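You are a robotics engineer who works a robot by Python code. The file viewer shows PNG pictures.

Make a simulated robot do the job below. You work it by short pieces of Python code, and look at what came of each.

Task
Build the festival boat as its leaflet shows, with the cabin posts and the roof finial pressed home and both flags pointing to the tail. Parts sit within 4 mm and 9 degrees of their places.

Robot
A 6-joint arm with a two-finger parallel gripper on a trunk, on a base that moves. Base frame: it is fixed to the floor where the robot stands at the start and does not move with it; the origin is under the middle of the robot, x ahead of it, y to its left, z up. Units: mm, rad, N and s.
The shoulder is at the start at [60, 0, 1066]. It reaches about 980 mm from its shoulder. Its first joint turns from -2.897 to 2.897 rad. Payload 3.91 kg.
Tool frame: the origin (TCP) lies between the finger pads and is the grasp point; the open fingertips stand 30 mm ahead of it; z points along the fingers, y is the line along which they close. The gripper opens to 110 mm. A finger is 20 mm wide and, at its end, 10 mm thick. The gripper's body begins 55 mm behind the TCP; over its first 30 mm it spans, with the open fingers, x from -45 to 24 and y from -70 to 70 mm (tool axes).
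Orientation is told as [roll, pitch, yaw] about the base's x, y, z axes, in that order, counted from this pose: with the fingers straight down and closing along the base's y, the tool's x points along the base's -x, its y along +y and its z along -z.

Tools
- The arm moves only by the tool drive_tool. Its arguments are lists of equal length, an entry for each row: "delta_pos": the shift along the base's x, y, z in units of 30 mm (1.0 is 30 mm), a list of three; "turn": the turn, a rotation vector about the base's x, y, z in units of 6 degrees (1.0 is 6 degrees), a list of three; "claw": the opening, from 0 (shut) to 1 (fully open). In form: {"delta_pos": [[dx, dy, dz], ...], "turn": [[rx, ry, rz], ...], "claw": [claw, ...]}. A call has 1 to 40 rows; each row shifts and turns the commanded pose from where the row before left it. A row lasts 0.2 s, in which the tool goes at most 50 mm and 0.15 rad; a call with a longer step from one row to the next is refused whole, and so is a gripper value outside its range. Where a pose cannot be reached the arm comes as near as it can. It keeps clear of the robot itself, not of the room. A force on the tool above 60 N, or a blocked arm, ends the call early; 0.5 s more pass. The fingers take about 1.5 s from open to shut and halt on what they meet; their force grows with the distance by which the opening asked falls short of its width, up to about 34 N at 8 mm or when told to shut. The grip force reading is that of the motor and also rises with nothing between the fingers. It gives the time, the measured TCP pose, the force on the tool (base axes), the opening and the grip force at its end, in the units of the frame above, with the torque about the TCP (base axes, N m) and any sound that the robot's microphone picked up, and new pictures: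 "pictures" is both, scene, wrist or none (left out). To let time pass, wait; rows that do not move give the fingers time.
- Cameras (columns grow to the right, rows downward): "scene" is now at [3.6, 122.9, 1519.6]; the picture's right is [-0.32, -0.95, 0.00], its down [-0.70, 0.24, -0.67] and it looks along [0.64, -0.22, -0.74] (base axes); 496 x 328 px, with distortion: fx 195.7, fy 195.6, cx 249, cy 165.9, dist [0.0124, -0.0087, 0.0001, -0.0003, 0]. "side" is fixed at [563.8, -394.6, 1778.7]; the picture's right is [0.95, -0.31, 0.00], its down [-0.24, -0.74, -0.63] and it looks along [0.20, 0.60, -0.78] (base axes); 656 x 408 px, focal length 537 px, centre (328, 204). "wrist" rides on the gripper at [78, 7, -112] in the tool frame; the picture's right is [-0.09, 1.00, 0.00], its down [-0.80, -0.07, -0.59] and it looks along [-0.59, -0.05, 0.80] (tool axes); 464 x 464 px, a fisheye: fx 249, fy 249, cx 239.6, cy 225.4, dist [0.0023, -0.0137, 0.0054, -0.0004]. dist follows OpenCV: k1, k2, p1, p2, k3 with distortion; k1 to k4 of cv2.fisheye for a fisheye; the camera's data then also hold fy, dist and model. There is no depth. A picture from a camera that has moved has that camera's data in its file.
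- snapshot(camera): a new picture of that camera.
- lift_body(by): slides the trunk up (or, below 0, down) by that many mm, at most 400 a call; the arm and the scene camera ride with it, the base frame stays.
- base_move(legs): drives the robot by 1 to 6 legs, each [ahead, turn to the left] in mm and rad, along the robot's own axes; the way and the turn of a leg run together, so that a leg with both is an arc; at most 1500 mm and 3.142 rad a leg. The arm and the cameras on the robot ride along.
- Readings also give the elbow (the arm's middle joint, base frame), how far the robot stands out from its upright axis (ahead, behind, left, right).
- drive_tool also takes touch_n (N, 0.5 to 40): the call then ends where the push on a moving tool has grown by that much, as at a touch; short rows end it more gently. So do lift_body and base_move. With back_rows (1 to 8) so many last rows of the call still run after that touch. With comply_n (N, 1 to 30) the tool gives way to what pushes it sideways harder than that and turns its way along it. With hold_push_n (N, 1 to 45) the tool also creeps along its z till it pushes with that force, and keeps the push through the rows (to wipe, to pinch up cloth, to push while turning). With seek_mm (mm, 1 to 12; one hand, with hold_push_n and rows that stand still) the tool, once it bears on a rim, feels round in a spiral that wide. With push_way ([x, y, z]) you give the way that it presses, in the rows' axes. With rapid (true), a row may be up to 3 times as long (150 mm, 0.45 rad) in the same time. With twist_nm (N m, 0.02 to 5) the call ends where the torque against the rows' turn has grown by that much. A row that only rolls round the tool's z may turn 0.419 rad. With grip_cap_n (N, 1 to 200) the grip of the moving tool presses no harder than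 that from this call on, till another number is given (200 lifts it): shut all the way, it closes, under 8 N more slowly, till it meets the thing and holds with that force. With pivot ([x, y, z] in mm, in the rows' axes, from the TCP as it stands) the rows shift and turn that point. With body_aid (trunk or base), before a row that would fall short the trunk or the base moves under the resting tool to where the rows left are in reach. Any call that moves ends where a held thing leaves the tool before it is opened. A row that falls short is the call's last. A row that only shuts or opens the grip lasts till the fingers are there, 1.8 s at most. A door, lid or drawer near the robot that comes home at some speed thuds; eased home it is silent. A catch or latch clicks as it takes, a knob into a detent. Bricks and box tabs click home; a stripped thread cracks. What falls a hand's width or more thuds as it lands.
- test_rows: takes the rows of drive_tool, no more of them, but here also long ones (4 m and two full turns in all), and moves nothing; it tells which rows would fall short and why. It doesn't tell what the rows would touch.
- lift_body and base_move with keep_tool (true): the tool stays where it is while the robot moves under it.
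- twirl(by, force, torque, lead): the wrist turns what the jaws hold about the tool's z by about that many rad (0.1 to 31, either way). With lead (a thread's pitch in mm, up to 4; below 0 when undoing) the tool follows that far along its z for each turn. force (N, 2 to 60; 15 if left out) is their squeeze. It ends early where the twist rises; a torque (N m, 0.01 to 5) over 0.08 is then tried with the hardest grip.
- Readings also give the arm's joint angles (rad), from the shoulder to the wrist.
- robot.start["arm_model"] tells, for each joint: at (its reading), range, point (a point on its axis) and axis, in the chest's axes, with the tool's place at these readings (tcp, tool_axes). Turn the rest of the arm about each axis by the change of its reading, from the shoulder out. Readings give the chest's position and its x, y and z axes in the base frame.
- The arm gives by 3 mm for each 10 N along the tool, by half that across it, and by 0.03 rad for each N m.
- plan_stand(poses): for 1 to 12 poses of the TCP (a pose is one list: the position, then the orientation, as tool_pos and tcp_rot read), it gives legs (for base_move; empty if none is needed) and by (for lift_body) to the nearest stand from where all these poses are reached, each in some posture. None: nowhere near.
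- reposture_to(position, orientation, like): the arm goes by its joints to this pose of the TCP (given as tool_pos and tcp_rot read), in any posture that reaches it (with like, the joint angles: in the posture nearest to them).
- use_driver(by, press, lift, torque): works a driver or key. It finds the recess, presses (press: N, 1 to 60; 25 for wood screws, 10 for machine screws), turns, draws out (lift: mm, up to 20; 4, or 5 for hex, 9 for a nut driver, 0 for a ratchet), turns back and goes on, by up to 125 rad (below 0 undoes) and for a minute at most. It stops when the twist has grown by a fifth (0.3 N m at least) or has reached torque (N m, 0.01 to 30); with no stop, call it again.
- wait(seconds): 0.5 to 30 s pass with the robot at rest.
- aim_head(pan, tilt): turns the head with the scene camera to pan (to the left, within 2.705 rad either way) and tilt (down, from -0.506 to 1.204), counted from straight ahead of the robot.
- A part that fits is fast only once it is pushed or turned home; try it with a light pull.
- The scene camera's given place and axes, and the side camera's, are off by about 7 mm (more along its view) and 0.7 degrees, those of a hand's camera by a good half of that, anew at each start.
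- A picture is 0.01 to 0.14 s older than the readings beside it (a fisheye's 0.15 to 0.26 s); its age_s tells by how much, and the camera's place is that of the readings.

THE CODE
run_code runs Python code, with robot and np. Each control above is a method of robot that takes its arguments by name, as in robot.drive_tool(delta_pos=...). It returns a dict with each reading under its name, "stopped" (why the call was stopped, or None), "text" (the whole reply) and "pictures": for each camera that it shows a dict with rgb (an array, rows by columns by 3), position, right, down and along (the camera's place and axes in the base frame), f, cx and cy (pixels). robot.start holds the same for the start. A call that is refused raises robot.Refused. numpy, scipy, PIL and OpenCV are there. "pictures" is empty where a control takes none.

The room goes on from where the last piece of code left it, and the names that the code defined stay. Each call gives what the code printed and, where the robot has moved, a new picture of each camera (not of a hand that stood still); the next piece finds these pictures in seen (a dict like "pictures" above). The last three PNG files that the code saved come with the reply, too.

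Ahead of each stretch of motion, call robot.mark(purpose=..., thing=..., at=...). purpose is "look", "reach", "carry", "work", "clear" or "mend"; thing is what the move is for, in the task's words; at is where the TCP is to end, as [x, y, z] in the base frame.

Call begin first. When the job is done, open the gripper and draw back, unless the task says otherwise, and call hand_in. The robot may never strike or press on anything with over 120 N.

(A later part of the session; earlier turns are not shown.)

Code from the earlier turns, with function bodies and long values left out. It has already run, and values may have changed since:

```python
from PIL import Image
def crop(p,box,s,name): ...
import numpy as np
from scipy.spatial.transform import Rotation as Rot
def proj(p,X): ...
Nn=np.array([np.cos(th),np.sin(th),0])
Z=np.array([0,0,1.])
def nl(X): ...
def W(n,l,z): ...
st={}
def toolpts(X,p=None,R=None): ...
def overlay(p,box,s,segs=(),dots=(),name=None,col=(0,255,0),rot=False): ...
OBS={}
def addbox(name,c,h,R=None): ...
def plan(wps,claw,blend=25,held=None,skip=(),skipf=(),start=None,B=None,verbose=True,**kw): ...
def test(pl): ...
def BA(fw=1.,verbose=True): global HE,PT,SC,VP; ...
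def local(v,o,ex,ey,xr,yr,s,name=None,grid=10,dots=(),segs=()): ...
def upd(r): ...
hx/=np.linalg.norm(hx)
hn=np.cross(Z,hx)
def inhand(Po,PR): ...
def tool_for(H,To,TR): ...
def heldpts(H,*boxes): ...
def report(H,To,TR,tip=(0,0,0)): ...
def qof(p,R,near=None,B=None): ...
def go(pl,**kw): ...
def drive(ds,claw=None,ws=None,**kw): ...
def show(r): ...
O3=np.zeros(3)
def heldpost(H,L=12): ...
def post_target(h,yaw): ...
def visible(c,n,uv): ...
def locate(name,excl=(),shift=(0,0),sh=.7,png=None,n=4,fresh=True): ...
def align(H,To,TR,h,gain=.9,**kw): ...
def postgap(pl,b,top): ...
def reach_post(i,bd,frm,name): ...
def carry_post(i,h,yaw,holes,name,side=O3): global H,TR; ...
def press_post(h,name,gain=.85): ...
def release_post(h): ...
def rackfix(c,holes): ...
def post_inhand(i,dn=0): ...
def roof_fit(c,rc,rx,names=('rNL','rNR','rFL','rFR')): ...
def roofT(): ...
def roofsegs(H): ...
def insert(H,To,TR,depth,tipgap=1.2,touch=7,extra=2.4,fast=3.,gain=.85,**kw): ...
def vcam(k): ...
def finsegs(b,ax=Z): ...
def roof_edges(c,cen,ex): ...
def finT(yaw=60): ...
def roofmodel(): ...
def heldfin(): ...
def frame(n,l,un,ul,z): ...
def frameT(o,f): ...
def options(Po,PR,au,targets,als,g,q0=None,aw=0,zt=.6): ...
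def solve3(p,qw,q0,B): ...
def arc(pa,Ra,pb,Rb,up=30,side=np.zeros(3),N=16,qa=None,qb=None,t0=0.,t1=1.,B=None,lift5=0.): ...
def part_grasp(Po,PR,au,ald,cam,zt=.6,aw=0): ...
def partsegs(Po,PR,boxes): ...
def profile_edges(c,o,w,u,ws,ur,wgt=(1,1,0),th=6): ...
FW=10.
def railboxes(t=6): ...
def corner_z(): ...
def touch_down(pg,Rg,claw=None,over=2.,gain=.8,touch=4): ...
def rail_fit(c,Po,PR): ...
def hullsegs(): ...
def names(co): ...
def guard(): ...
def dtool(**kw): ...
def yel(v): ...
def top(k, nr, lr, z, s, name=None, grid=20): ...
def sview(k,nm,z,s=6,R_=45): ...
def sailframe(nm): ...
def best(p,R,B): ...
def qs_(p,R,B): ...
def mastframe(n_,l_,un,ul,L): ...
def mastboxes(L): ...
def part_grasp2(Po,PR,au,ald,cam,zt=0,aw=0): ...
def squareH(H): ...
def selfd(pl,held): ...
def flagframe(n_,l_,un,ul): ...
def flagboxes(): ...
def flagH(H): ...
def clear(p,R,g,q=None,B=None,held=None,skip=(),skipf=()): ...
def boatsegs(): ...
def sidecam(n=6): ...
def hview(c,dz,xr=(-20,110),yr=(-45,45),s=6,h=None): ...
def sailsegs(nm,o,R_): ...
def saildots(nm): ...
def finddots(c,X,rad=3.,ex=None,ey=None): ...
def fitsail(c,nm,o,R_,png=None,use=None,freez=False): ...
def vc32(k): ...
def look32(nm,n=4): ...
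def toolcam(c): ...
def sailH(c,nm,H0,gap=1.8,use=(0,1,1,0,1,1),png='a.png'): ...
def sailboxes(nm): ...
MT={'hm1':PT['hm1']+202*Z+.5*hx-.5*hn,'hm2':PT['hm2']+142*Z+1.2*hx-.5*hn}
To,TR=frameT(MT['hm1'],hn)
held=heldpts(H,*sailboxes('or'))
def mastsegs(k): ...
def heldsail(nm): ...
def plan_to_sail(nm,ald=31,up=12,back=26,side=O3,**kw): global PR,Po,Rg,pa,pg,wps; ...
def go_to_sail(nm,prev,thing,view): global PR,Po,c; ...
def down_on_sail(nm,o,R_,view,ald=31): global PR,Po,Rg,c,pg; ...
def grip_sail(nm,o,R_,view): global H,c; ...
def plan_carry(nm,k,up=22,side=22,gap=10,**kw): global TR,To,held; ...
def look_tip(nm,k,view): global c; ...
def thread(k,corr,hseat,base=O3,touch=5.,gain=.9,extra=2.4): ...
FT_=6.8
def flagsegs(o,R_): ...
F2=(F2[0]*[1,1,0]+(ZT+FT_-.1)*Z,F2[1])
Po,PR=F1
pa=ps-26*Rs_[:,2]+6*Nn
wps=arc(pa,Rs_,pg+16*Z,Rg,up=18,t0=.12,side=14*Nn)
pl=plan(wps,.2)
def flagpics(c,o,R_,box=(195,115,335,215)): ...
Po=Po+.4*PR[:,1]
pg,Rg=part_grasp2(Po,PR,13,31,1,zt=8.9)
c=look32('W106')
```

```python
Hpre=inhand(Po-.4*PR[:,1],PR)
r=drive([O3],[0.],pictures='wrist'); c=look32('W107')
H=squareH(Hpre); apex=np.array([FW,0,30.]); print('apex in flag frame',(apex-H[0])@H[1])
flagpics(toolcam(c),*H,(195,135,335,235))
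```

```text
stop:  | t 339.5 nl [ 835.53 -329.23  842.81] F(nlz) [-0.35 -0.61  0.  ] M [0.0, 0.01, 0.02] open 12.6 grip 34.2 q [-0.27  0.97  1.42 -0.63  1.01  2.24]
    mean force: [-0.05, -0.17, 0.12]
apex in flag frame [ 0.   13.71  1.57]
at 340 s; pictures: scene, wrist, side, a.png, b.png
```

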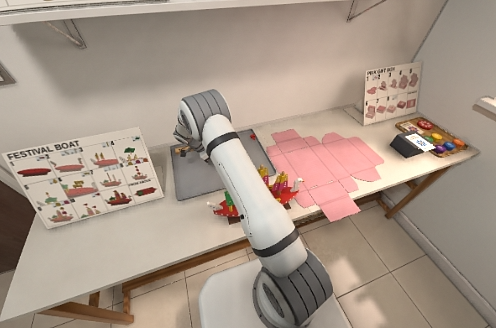

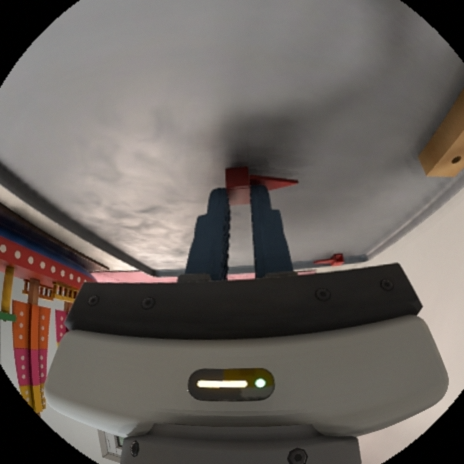

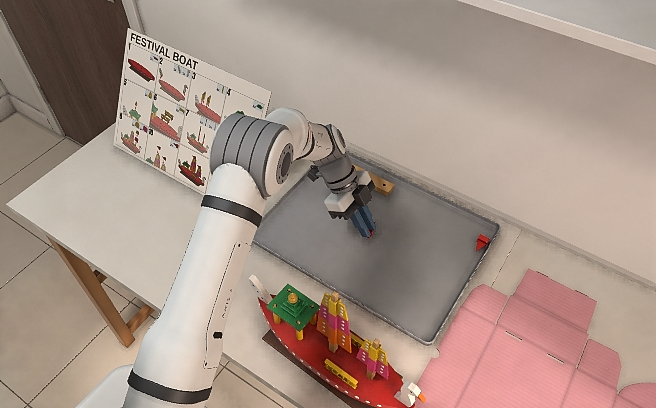

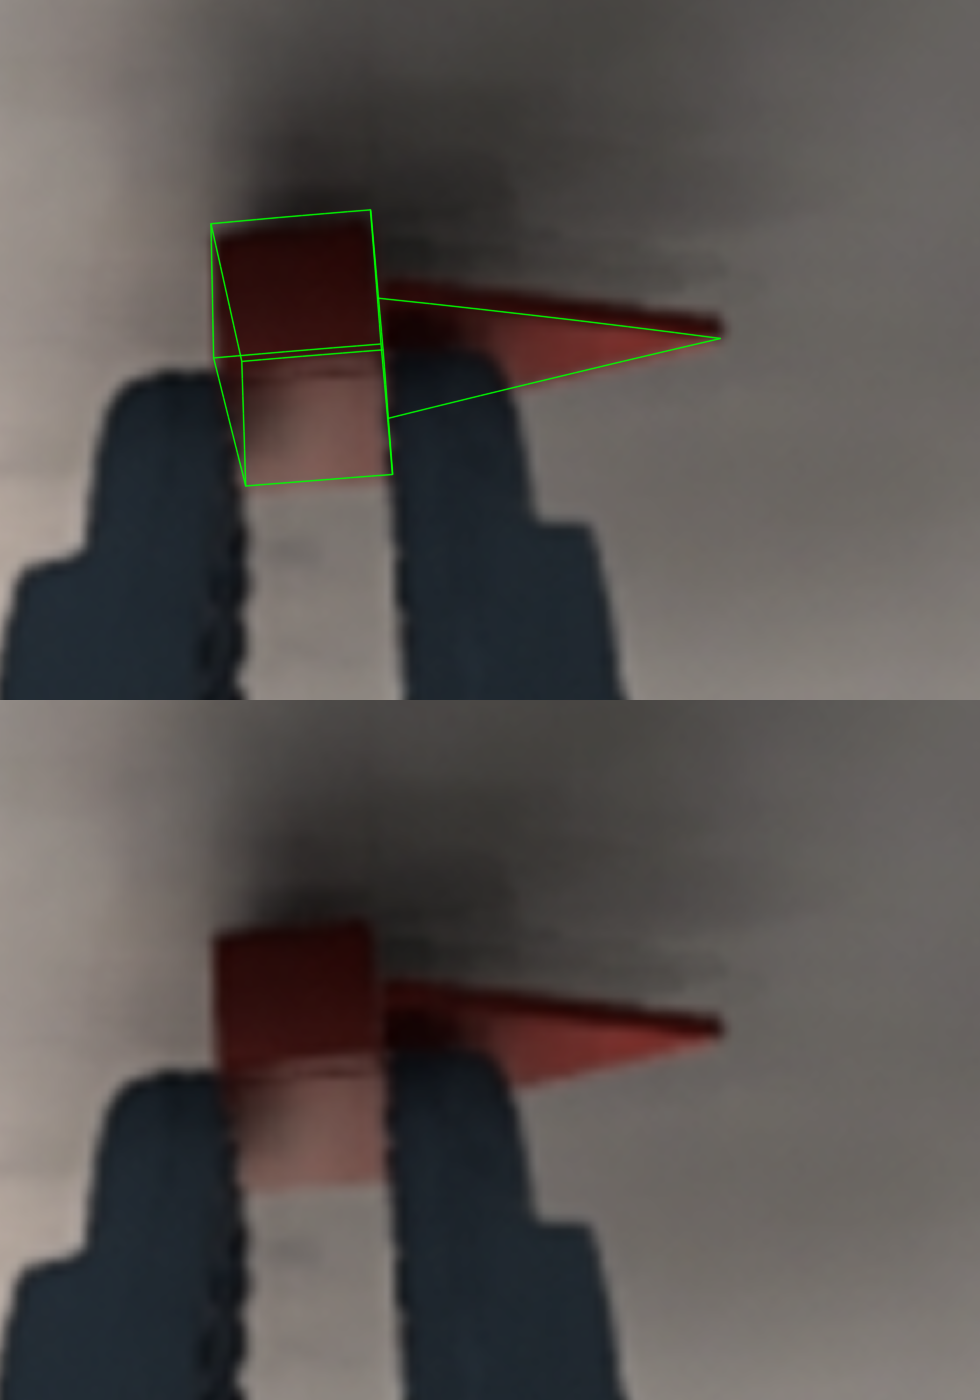

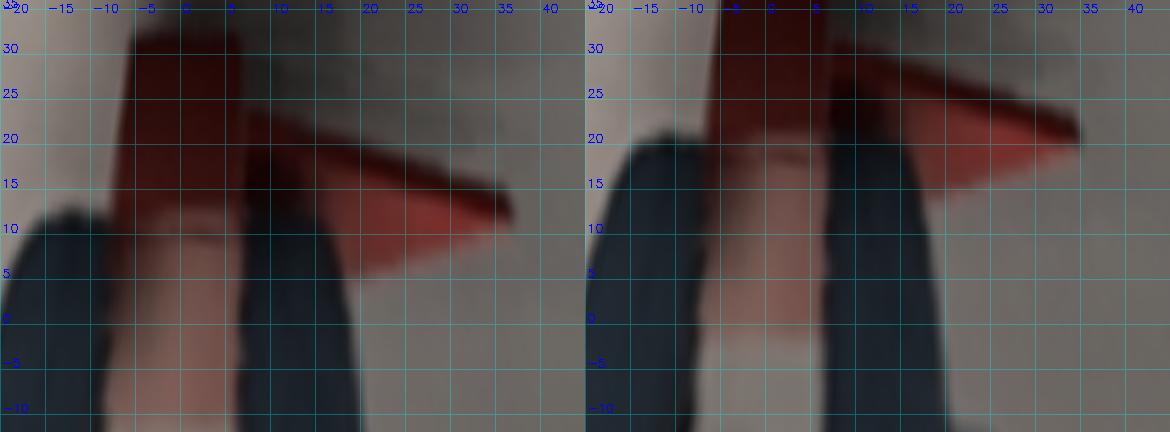

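```python
H=(H[0]-1.3*H[1][:,1],H[1]); OBS.pop('flag1',None)
def flagboxes(): return [((-FT_,0,-FT_),(FT_,22.5,FT_)),((FT_,1,-1.5),(36.8,21.5,1.5))]
def plan_flag(k,up=30,side=10,gap=10,lift=28):
    global To,TR,held
    To,TR=frameT(MT[k],hn); pq,Rq=tool_for(H,To+gap*Z,TR); held=heldpts(H,*flagboxes()); pa=st['p']+lift*Z
    wps=arc(pa,st['R'],pq+4*Z+18*hn,Rq,up=up,side=side*Nn if np.isscalar(side) else side)+[(pq,Rq)]
    pl=plan(wps,0.,held=held,blend=14); print(pl['clear'][:8],selfd(pl,held)); print('pennant . tail dir',TR[:,0]@(PT['ht']-PT['hm1'])/160); return pl
def heldflag(): return flagsegs(toolpts(H[0])[0],st['R']@H[1])
def look_tipf(k,view):
    global c
    c=look32(view); report(H,To,TR)
    a=overlay(c,(205,160,275,240),9,heldflag()+mastsegs(k)); b=overlay(c,(205,160,275,240),9)
    Image.fromarray(np.hstack([a,b])).save('a.png')
    sd=sidecam(8); q=proj(sd,MT[k])[0].astype(int); box=(q[0]-35,q[1]-35,q[0]+25,q[1]+30)
    Image.fromarray(np.hstack([overlay(sd,box,9,heldflag()+mastsegs(k)),overlay(sd,box,9)])).save('b.png')
pl=plan_flag('hm2',side=22); print(pl['qs'][::3])
assert pl['clear'][0][0]>4 and pl['margin']>.03
robot.mark(purpose='carry',thing='flag 1',at=tool_for(H,PT['hm2']+125*Z,TR)[0].tolist())
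r=go(pl); look_tipf('hm2','W108')
```

```text
rows 22 joint margin 0.19 min|q5| 1.01 q end [ 0.27  0.63  1.74 -0.2   1.79 -0.16] clear [(7.8, ('held', 'table'), 1), (10.0, ('held', 'mast2'), 22), (10.5, ('fing', 'mast2'), 22), (16.7, ('fing', 'table'), 1)]
[(7.8, ('held', 'table'), 1), (10.0, ('held', 'mast2'), 22), (10.5, ('fing', 'mast2'), 22), (16.7, ('fing', 'table'), 1), (16.9, ('held', 's_p1'), 22), (21.4, ('held', 's_y1'), 22), (34.6, ('held', 's_y2'), 19), (54.8, ('held', 'mast1'), 17)] 208.0
pennant . tail dir 0.9999999999999997
[[-0.26  0.97  1.42 -0.63  1.01  2.23]
 [-0.24  0.89  1.44 -0.59  1.09  2.05]
 [-0.18  0.8   1.48 -0.51  1.24  1.6 ]
 [-0.11  0.73  1.51 -0.43  1.39  1.16]
 [-0.02  0.69  1.55 -0.36  1.52  0.76]
 [ 0.08  0.66  1.59 -0.29  1.65  0.38]
 [ 0.19  0.65  1.64 -0.23  1.77  0.02]
 [ 0.26  0.64  1.72 -0.2   1.8  -0.16]]
stop:  | t 344.4 nl [ 576.4  -522.15 1024.7 ] F(nlz) [0.11 0.3  0.1 ] M [-0.01, 0.03, 0.02] open 12.6 grip 34.1 q [ 0.27  0.63  1.74 -0.2   1.79 -0.16]
   off target nlz [-0.26  0.3   1.2 ] deg 0.26
tip - target (along, across, up): -0.63 -0.41 11.41  tilt deg about (along, across, up): -0.13 -0.07 -0.20
at 344 s; pictures: scene, wrist, side, a.png, b.png
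```

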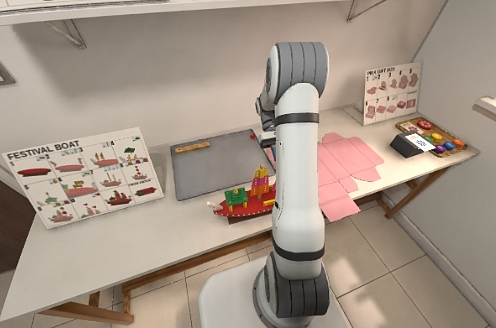

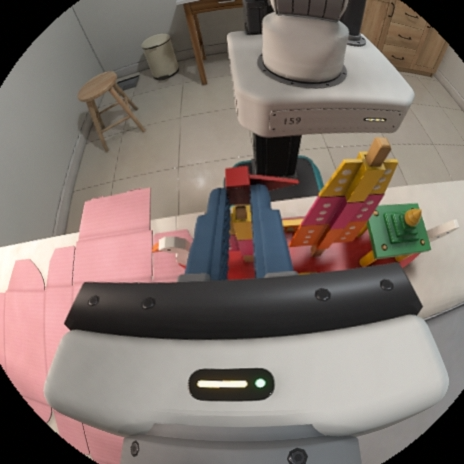

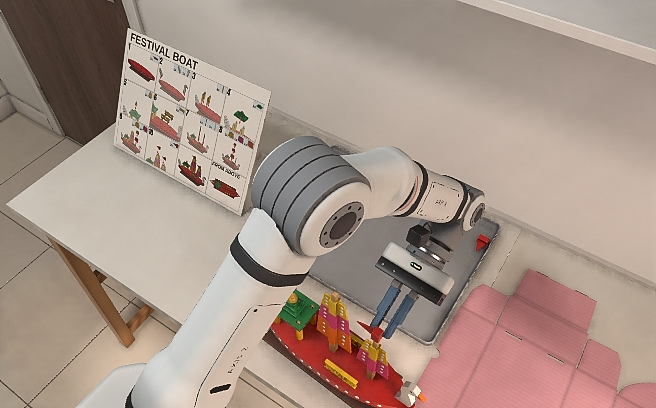

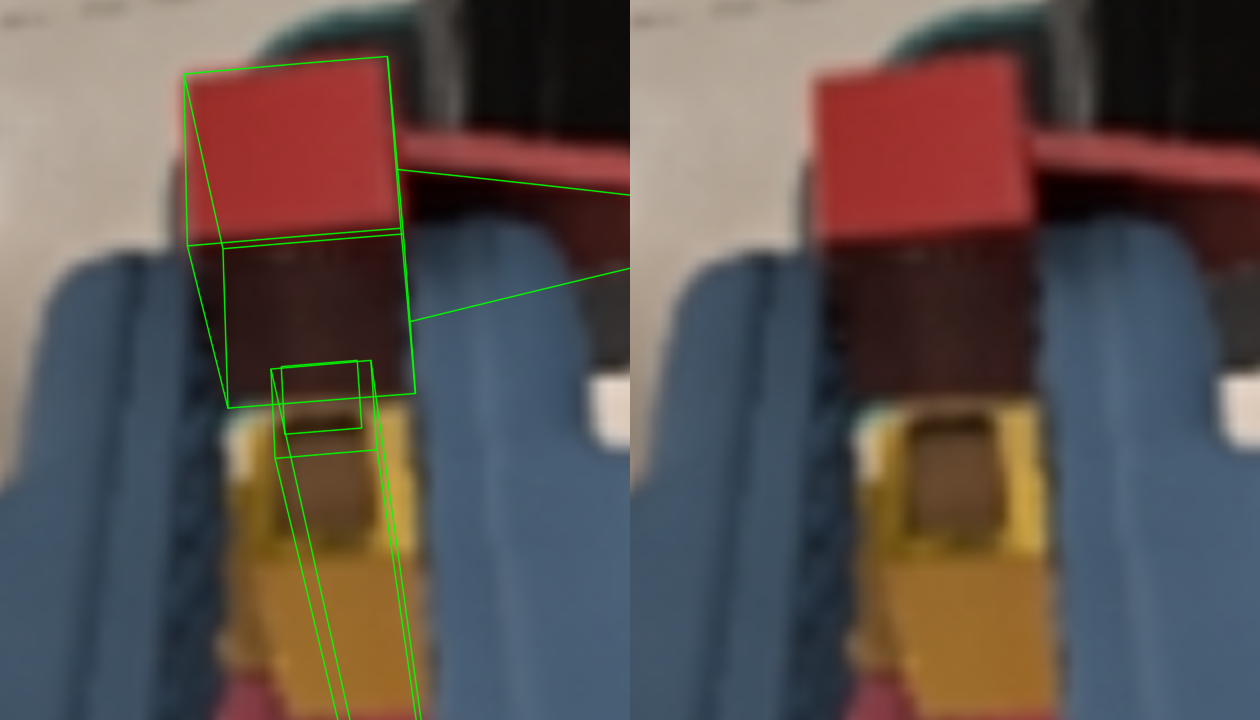

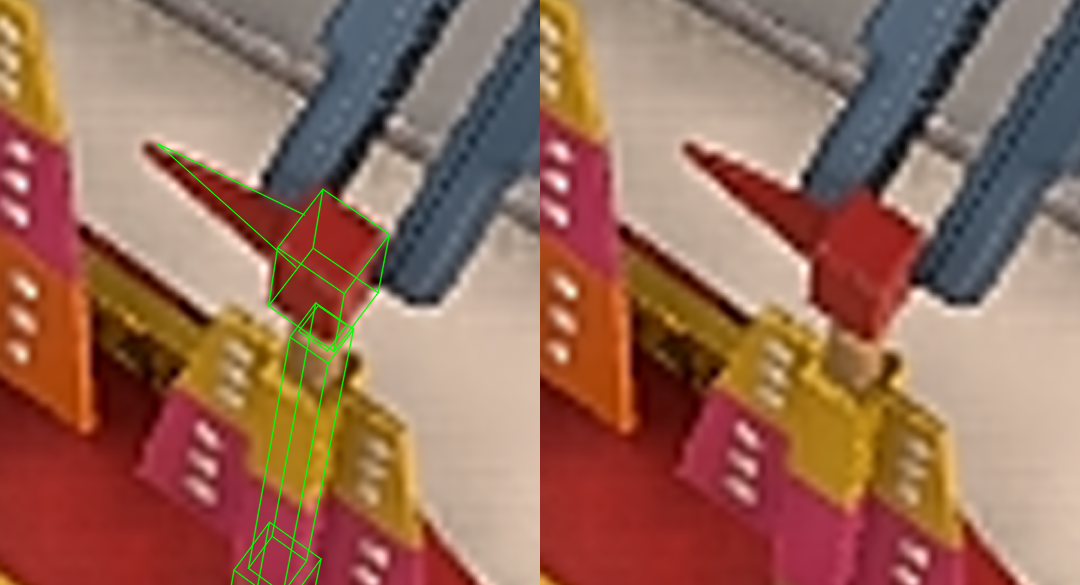

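```python
r=thread('hm2',.5*hx+.25*hn,125,gain=1.)
c=look32('W109'); overlay(c,(170,130,330,270),6,heldflag()+mastsegs('hm2'),name='a.png')
sd=sidecam(8); crop(sd,(300,275,420,400),7,'b.png')
```

```text
tip - target (along, across, up): -0.63 -0.41 11.41  tilt deg about (along, across, up): -0.13 -0.07 -0.20
stop: stopped in row 15: the force on the tool changed by as much  | t 348.2 nl [ 576.87 -522.93  996.41] F(nlz) [-0.08  0.06  1.5 ] M [-0.06, 0.08, -0.01] open 12.6 grip 34.5 q [ 0.27  0.68  1.74 -0.2   1.74 -0.15]
tip - target (along, across, up): 0.37 0.15 -16.97  tilt deg about (along, across, up): -0.23 -0.08 -0.23
rows 15 above seat 0.03
at 348 s; pictures: scene, wrist, side, a.png, b.png
```

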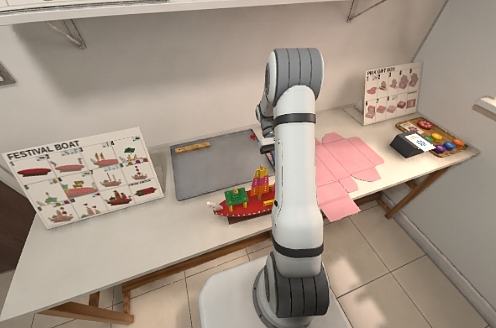

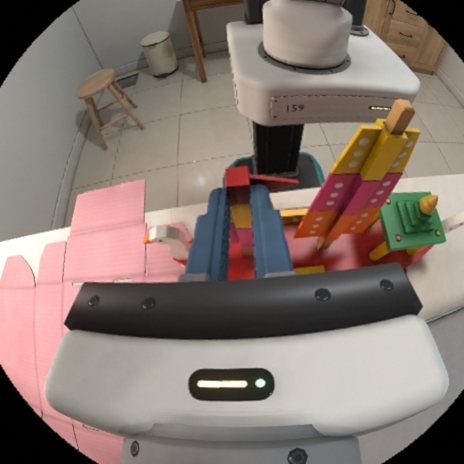

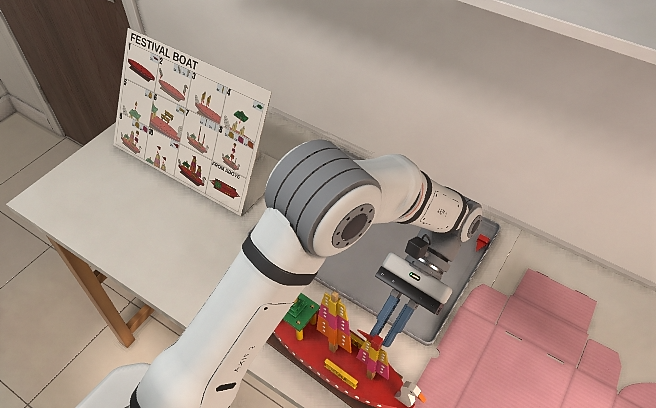

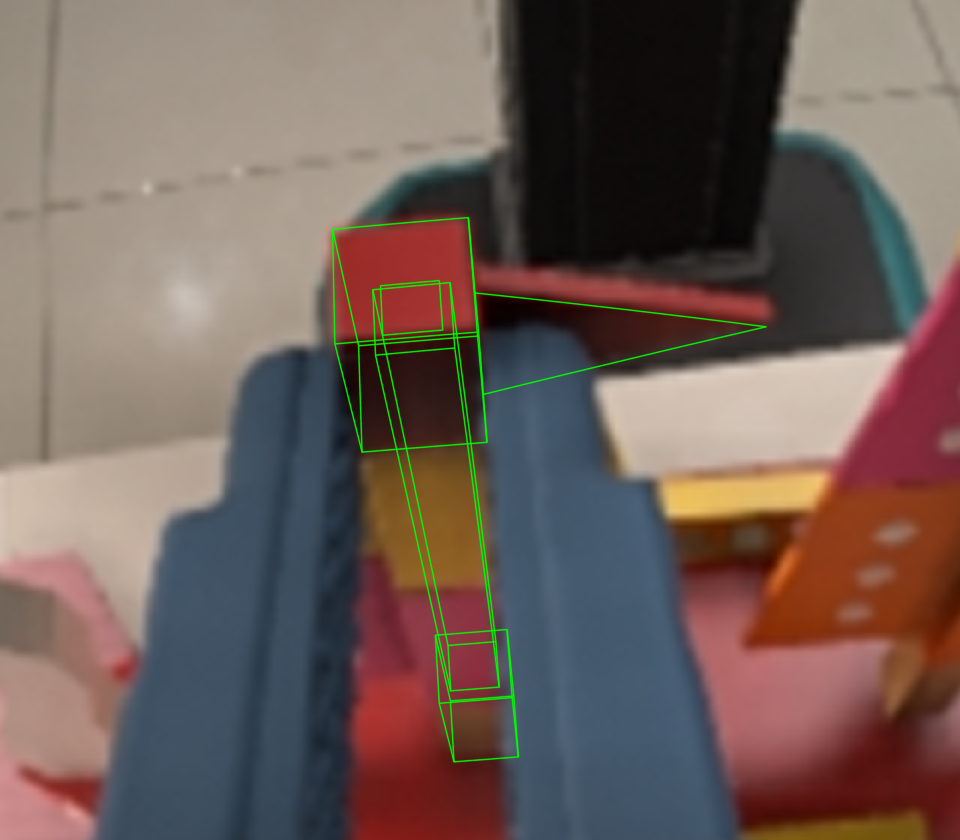

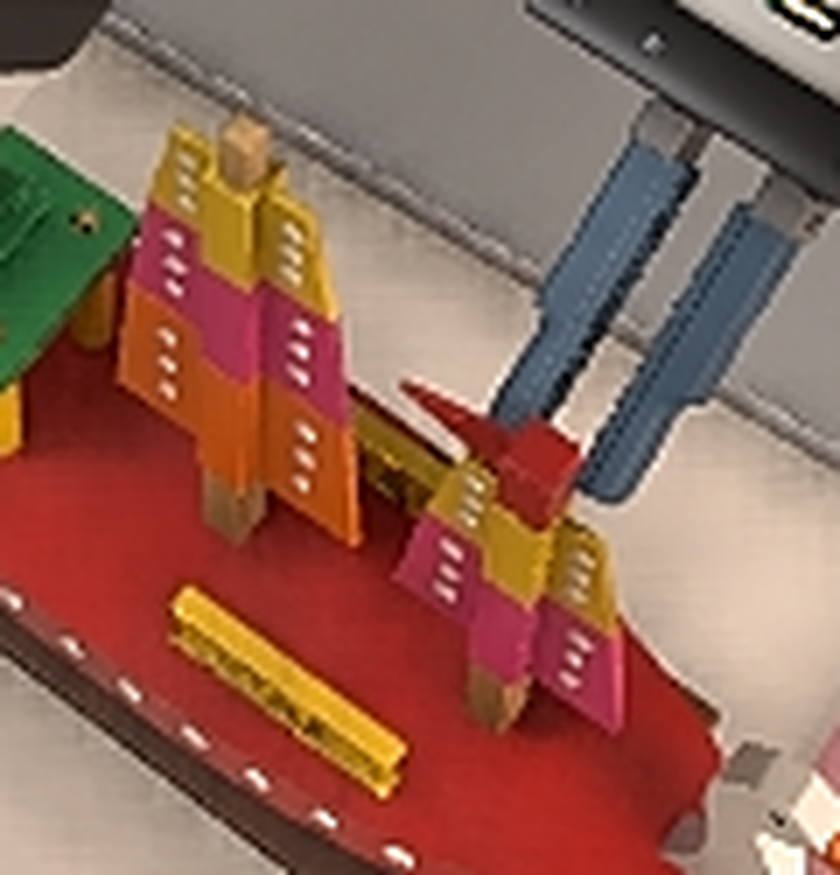

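```python
addbox('f_1',PT['hm2']+136*Z-15*hx,(22,7,11.5),np.c_[hx,hn,Z])
ps,Rs_=st['p'].copy(),st['R'].copy(); pa=ps-26*Rs_[:,2]+10*hn
robot.mark(purpose='clear',thing='flag 1',at=pa.tolist())
drive([O3],[0.2])
pl=plan([(pa,Rs_)],.2); r=go(pl)
c=look32('W110'); crop(c,(150,90,440,290),3.5,'a.png')
B=st['B']; hd=np.array([np.cos(B[2]),np.sin(B[2]),0])
for adv in(20,45,70):
    Bn=(B[0]+adv*hd[0],B[1]+adv*hd[1],B[2],B[3]); print(adv,clear(st['p']+adv*hd,st['R'],22,st['q'],Bn)[:3])
```

```text
stop:  | t 348.7 nl [ 576.95 -523.04  995.73] F(nlz) [-0.75 -0.3   0.6 ] M [0.01, 0.02, 0.0] open 21.8 grip 0.0 q [ 0.27  0.68  1.74 -0.2   1.74 -0.15]
    mean force: [-0.34, 0.14, 1.2]
rows 4 joint margin 0.18 min|q5| 1.74 q end [ 0.26  0.72  1.62 -0.19  1.83 -0.16] clear [(0.4, ('fing', 'f_1'), 1), (5.4, ('fing', 'mast2'), 1), (12.7, ('fing', 's_y2'), 1), (31.1, ('fing', 's_p1'), 1)]
stop:  | t 349.8 nl [ 609.26 -523.94 1009.21] F(nlz) [-0.37 -1.11  0.2 ] M [-0.02, 0.01, 0.02] open 21.8 grip 0.0 q [ 0.25  0.72  1.62 -0.19  1.83 -0.15]
   off target nlz [ 0.1   0.92 -0.5 ] deg 0.20
20 [(47.4, 'fing', 'f_1'), (50.6, 'fing', 'mast2'), (58.8, 'fing', 's_y2')]
45 [(72.3, 'fing', 'f_1'), (75.0, 'fing', 'mast2'), (81.8, 'fing', 's_y2')]
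70 [(97.2, 'fing', 'f_1'), (99.7, 'fing', 'mast2'), (105.6, 'fing', 's_y2')]
at 350 s; pictures: scene, wrist, side, a.png
```

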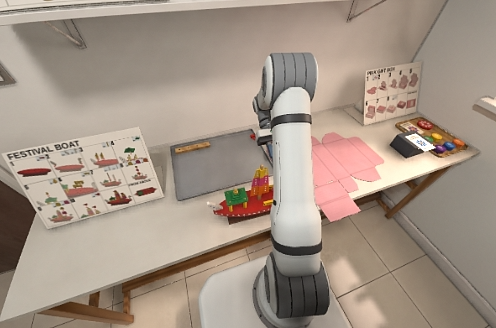

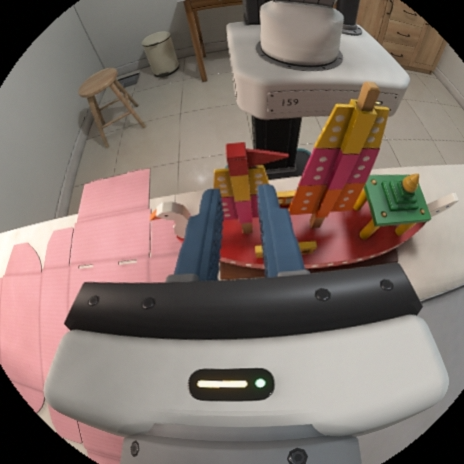

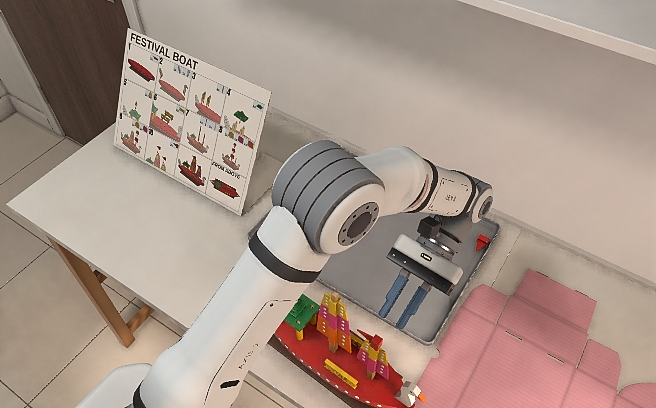

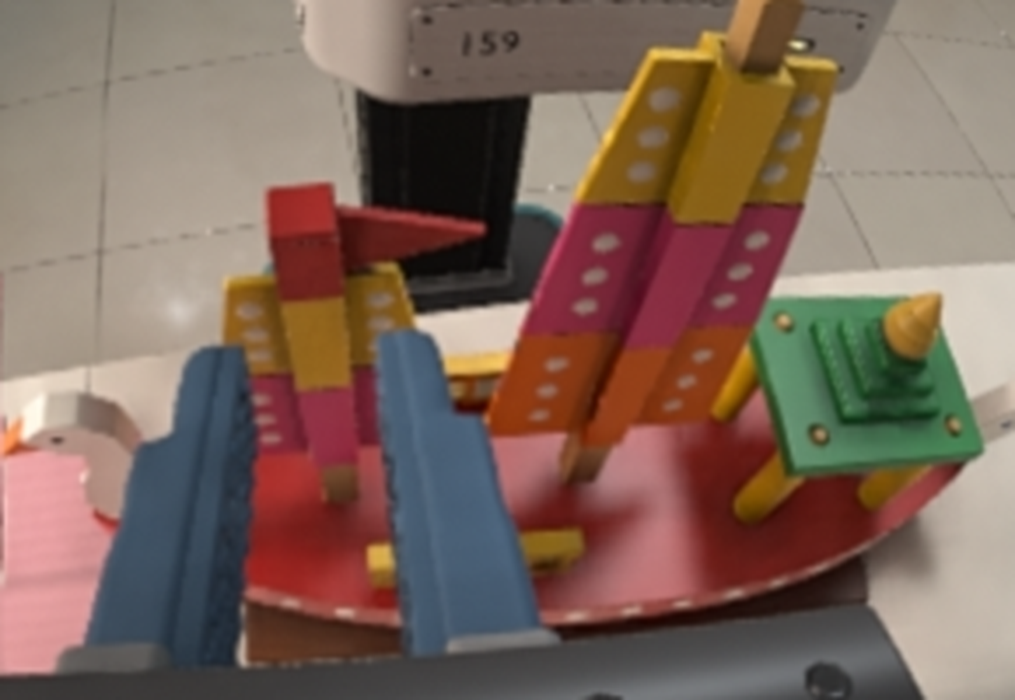

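```python
pg,Rg=part_grasp2(*F2,13,27,1,zt=8.8)
robot.mark(purpose='reach',thing='flag 2',at=pg.tolist())
p_before=st['p'].copy()
r=robot.base_move(legs=[[65,0]]); print(r['text']); upd(r)
print(nl(st['p']),nl(np.r_[st['B'][:2],0]),np.degrees(st['B'][2]))
c=look32('W111')
overlay(c,(150,70,440,290),3.5,mastsegs('hm1')+mastsegs('hm2')+boatsegs(),name='a.png')
```

```text
time_s: 351.4
tool_pos: [855.0, 4.7, 1009.4]
tcp_rot: [0.006, 1.029, 0.613]
force: [-0.5, 0.9, 0.2]
moment: [0.02, 0.0, 0.02]
opening: 21.8
gripper_force: 0.0
joint angles: [0.255, 0.71, 0.0, 1.623, -0.185, 1.82, -0.161]
elbow: [728.2, -10.0, 1344.1]
trunk travel left (down, up): [-491.0, 119.0]
robot x, y, heading: [411.6, -155.4, 0.65]
stands out: [682.0, 260.0, 263.0, 263.0]
chest position: [412.9, -155.1, 1065.2]
chest axes: [[0.7973, 0.6036, -0.0002], [-0.6036, 0.7973, 0.0], [0.0001, 0.0001, 1.0]]
head pan, tilt: [-0.326, 0.836]
[[ 674.94 -524.94 1009.41]] [[ 228.57 -377.23    0.  ]] 37.12772691331473
at 351 s; pictures: scene, wrist, side, a.png
```

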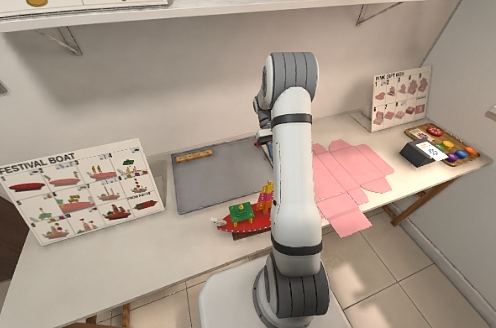

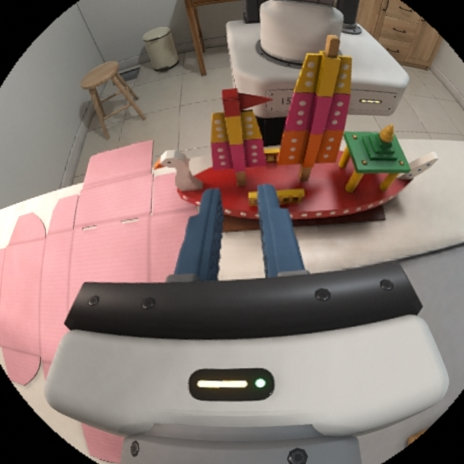

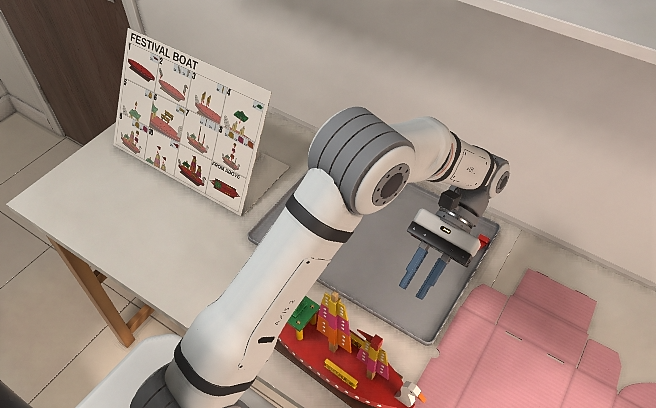

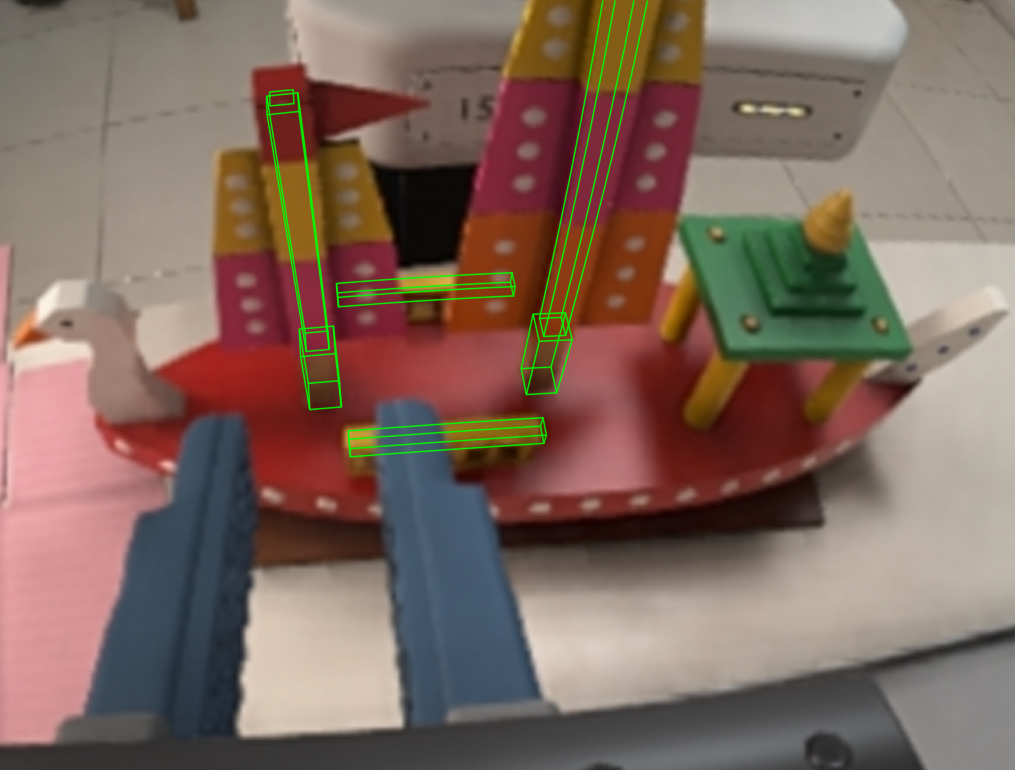

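```python
addbox('rimR',W(847,-575.5,809),(175,2.2,7))
Po,PR=F2
wps=arc(st['p'],st['R'],pg+16*Z,Rg,up=12,side=-10*Nn)[1:]
pl=plan(wps,.2); print(pl['clear'][:8]); test(pl); print(pl['qs'][::3])
print([x for x in clear(pg,Rg,22,qof(pg,Rg),st['B']) if x[2] not in('flag2','table')][:6])
assert pl['clear'][0][0]>8 and pl['margin']>.1
r=go(pl); c=look32('W112'); flagpics(c,Po,PR)
```

```text
rows 20 joint margin 0.19 min|q5| 1.31 q end [ 0.38  1.19  0.87  0.45  1.31 -2.13] clear [(11.3, ('fing', 'flag2'), 20), (18.1, ('fing', 'rimR'), 20), (20.5, ('body', 'wall'), 20), (25.6, ('fing', 'table'), 20)]
[(11.3, ('fing', 'flag2'), 20), (18.1, ('fing', 'rimR'), 20), (20.5, ('body', 'wall'), 20), (25.6, ('fing', 'table'), 20), (36.2, ('wrist', 'wall'), 17), (89.0, ('upper', 'mast1'), 12), (96.3, ('fing', 'f_1'), 1), (98.8, ('fing', 'mast2'), 1)]
every row is in reach
[[ 0.26  0.71  1.62 -0.18  1.82 -0.16]
 [ 0.28  0.73  1.56 -0.13  1.77 -0.35]
 [ 0.31  0.78  1.44 -0.02  1.68 -0.69]
 [ 0.34  0.85  1.32  0.1   1.59 -1.05]
 [ 0.36  0.94  1.2   0.21  1.5  -1.4 ]
 [ 0.37  1.05  1.05  0.33  1.41 -1.76]
 [ 0.38  1.16  0.9   0.43  1.33 -2.06]]
[(9.6, 'fing', 'rimR'), (20.5, 'body', 'wall'), (27.5, 'wrist', 'wall'), (31.3, 'upper', 'mast1'), (32.4, 'fing', 'rimF'), (43.1, 'upper', 's_y1')]
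stop:  | t 355.8 nl [ 962.53 -567.98  859.75] F(nlz) [ 0.19  0.24 -0.2 ] M [-0.01, 0.0, 0.0] open 21.8 grip 0.1 q [ 0.38  1.19  0.86  0.45  1.32 -2.13]
   off target nlz [ 0.03 -1.07 -0.62] deg 0.36
at 356 s; pictures: scene, wrist, side, a.png, b.png
```

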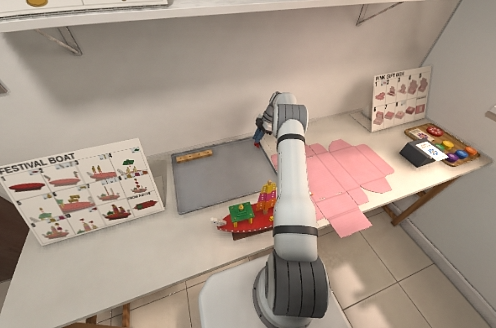

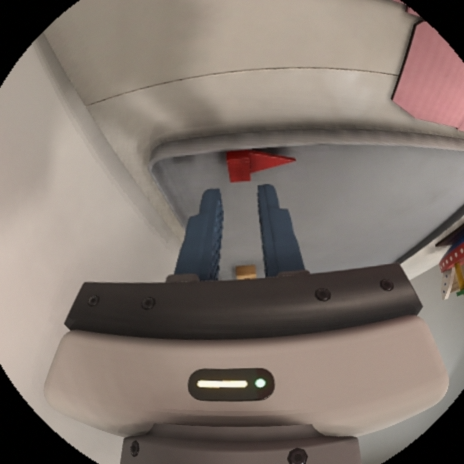

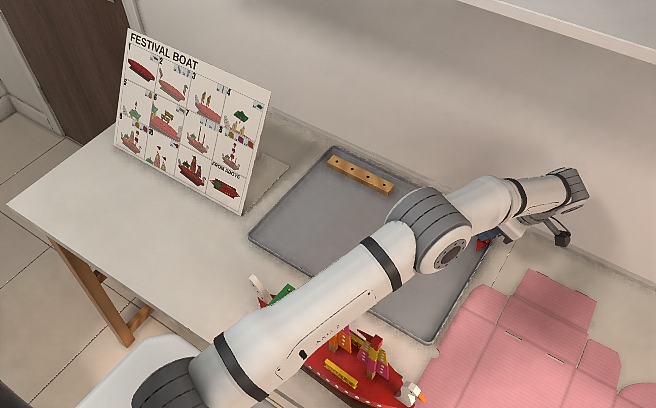

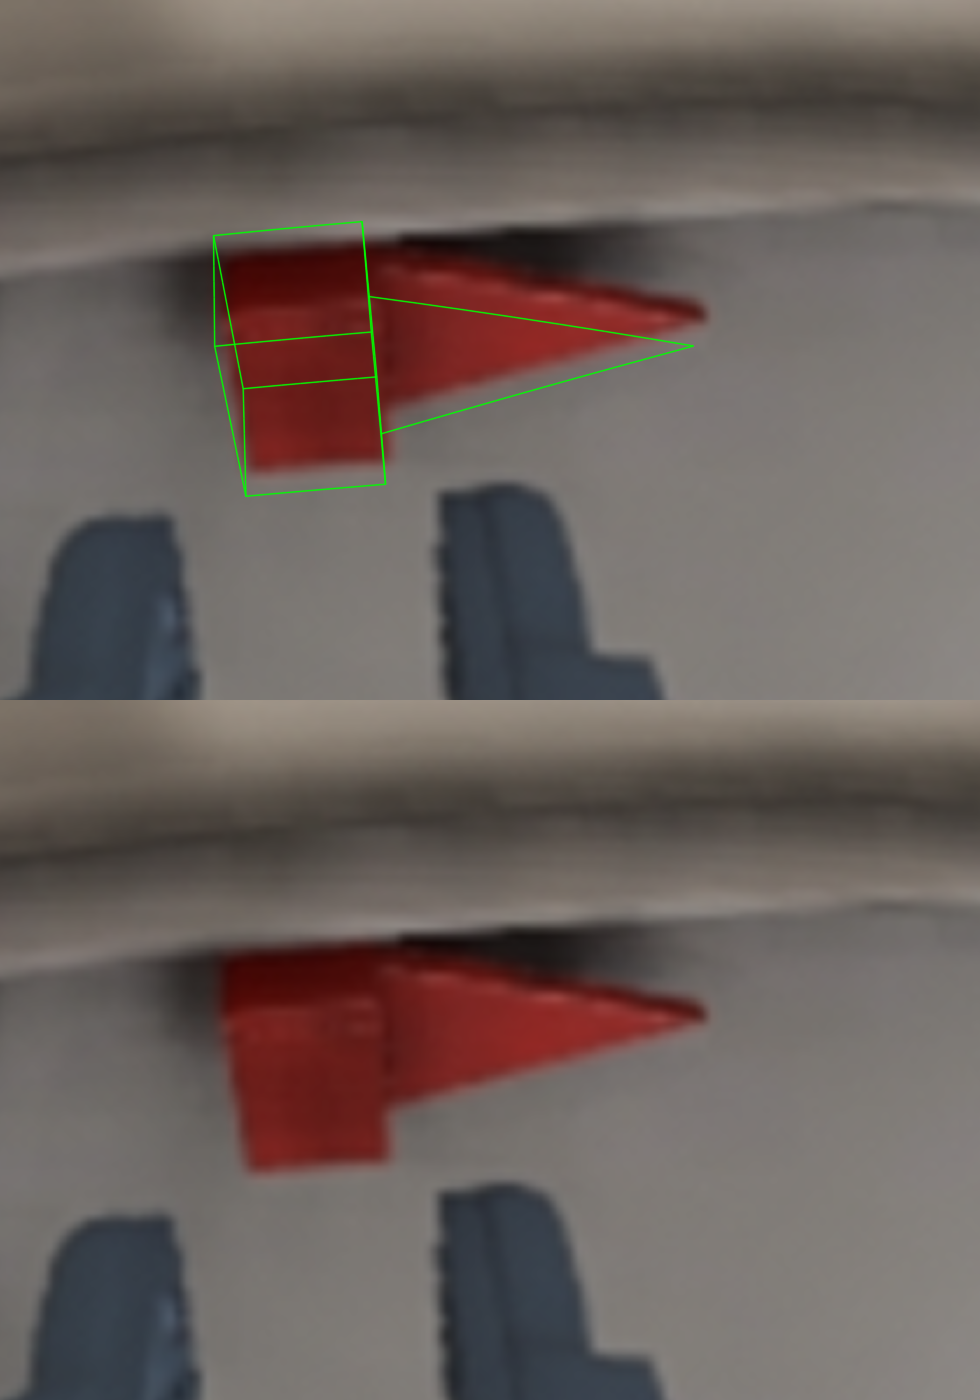

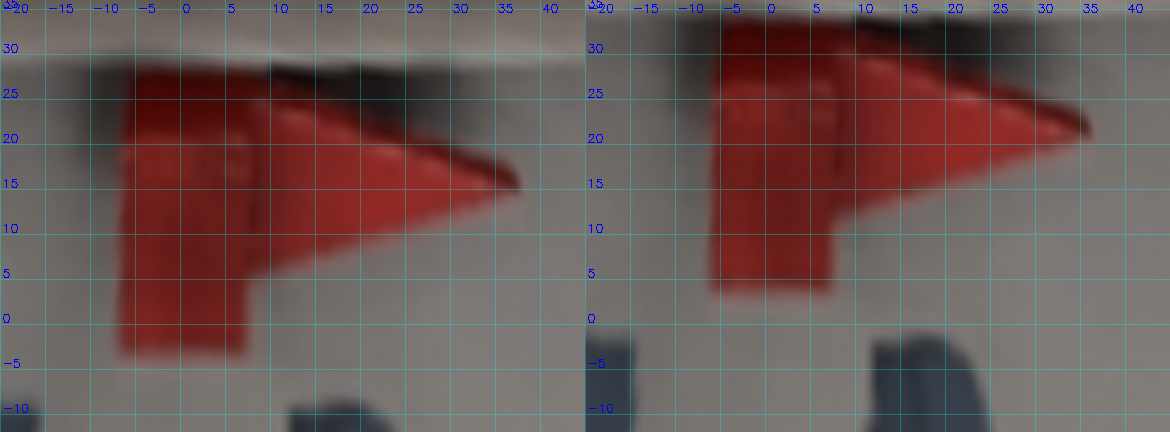

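```python
Po=Po+3.5*PR[:,1]+.6*PR[:,0]; PR=Rot.from_rotvec(-np.radians(.6)*Z).as_matrix()@PR
pg,Rg=part_grasp2(Po,PR,12.5,27,1,zt=8.7)
r=touch_down(pg,Rg,over=.2,touch=3,gain=.9)
c=look32('W113'); flagpics(c,Po,PR,(195,135,335,235))
```

```text
stop:  | t 357.5 nl [ 961.79 -568.72  844.63] F(nlz) [ 0.11 -0.34  0.4 ] M [-0.02, -0.04, 0.01] open 21.8 grip 0.1 q [ 0.38  1.21  0.86  0.45  1.29 -2.14]
   vs plan [0.07 1.19 0.36] corner z 813.36
at 358 s; pictures: scene, wrist, side, a.png, b.png
```

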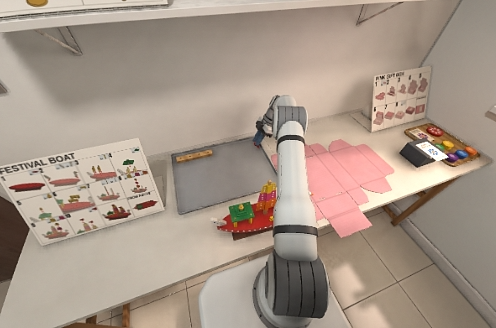

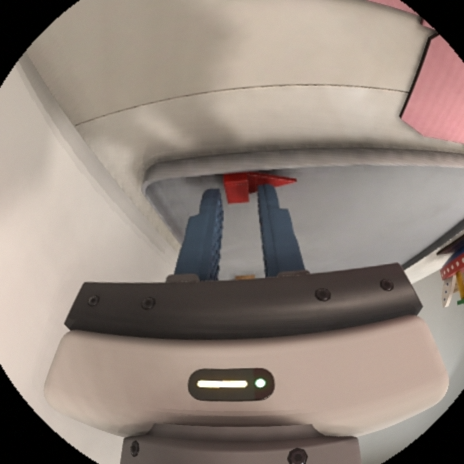

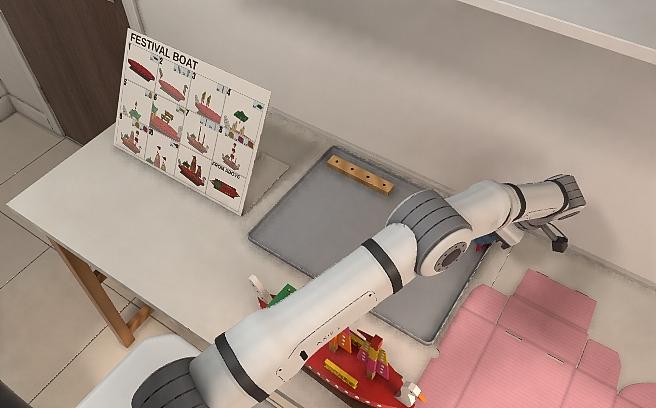

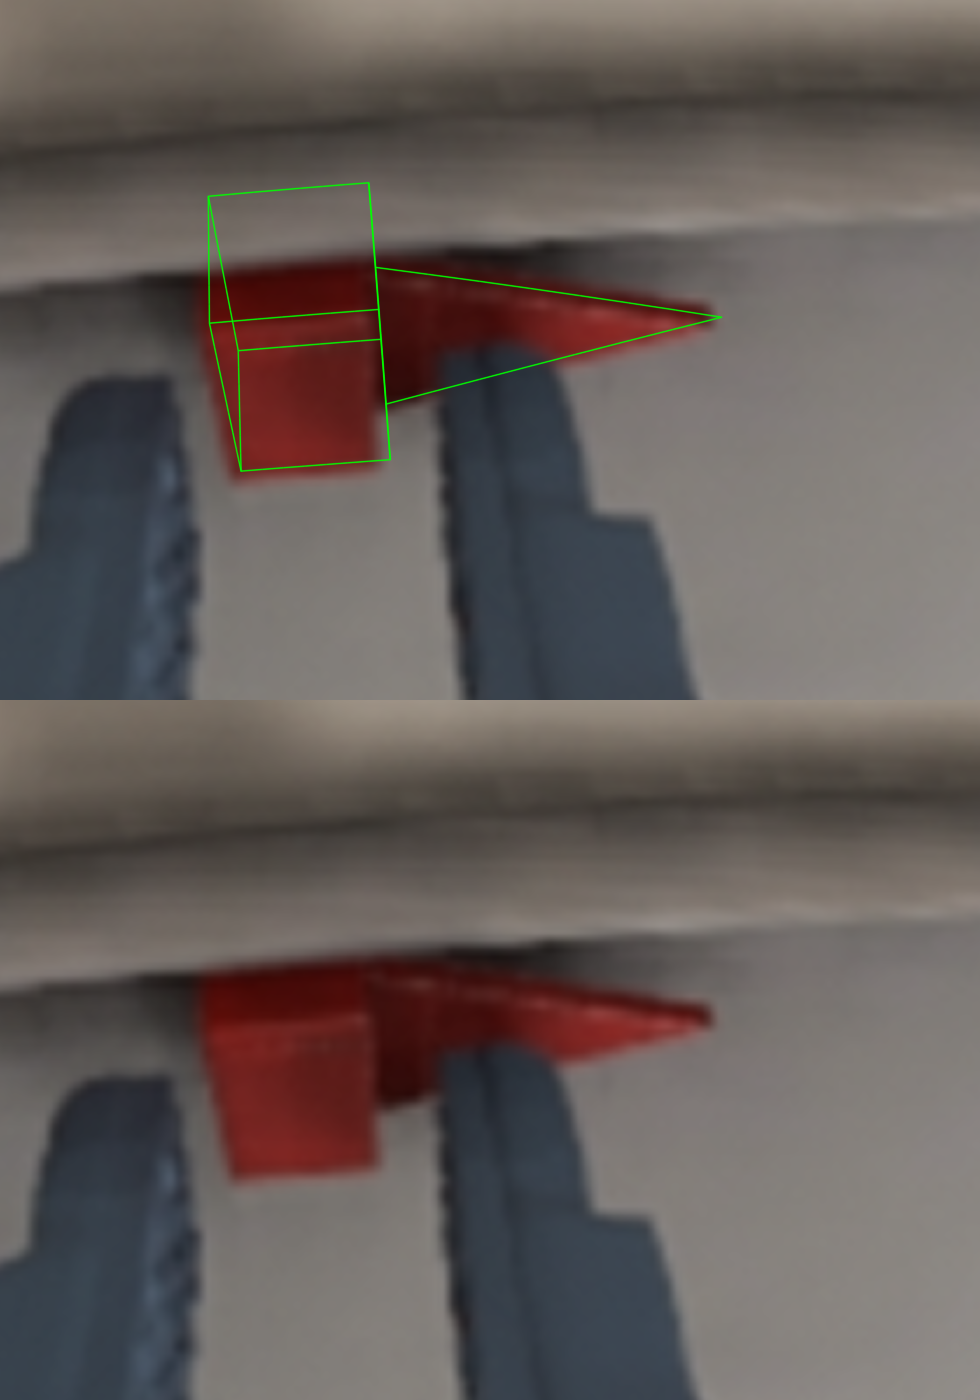

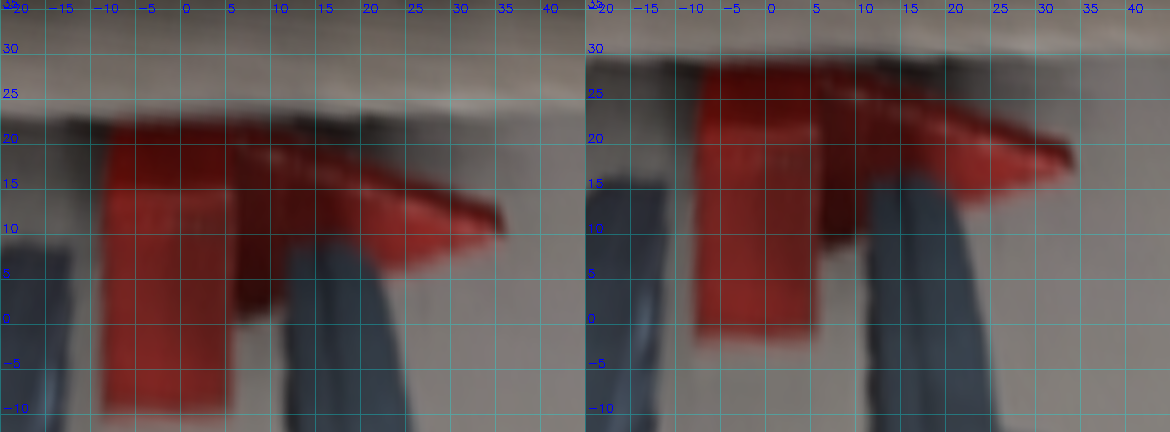

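```python
Hpre=inhand(Po-1.2*PR[:,1]+.3*PR[:,2],PR)
r=drive([-.3*Z],[0.],pictures='wrist'); r=None
c=look32('W114')
H=squareH(Hpre); print('apex in flag frame',(apex-H[0])@H[1],st['open'])
flagpics(toolcam(c),*H,(195,135,335,235))
```

```text
stop:  | t 358.4 nl [ 961.71 -568.34  844.06] F(nlz) [-0.08  0.06 -1.  ] M [0.01, -0.01, 0.02] open 12.7 grip 33.9 q [ 0.38  1.2   0.87  0.45  1.28 -2.14]
apex in flag frame [ 0.   12.43  2.07] 12.7
at 358 s; pictures: scene, wrist, side, a.png, b.png
```

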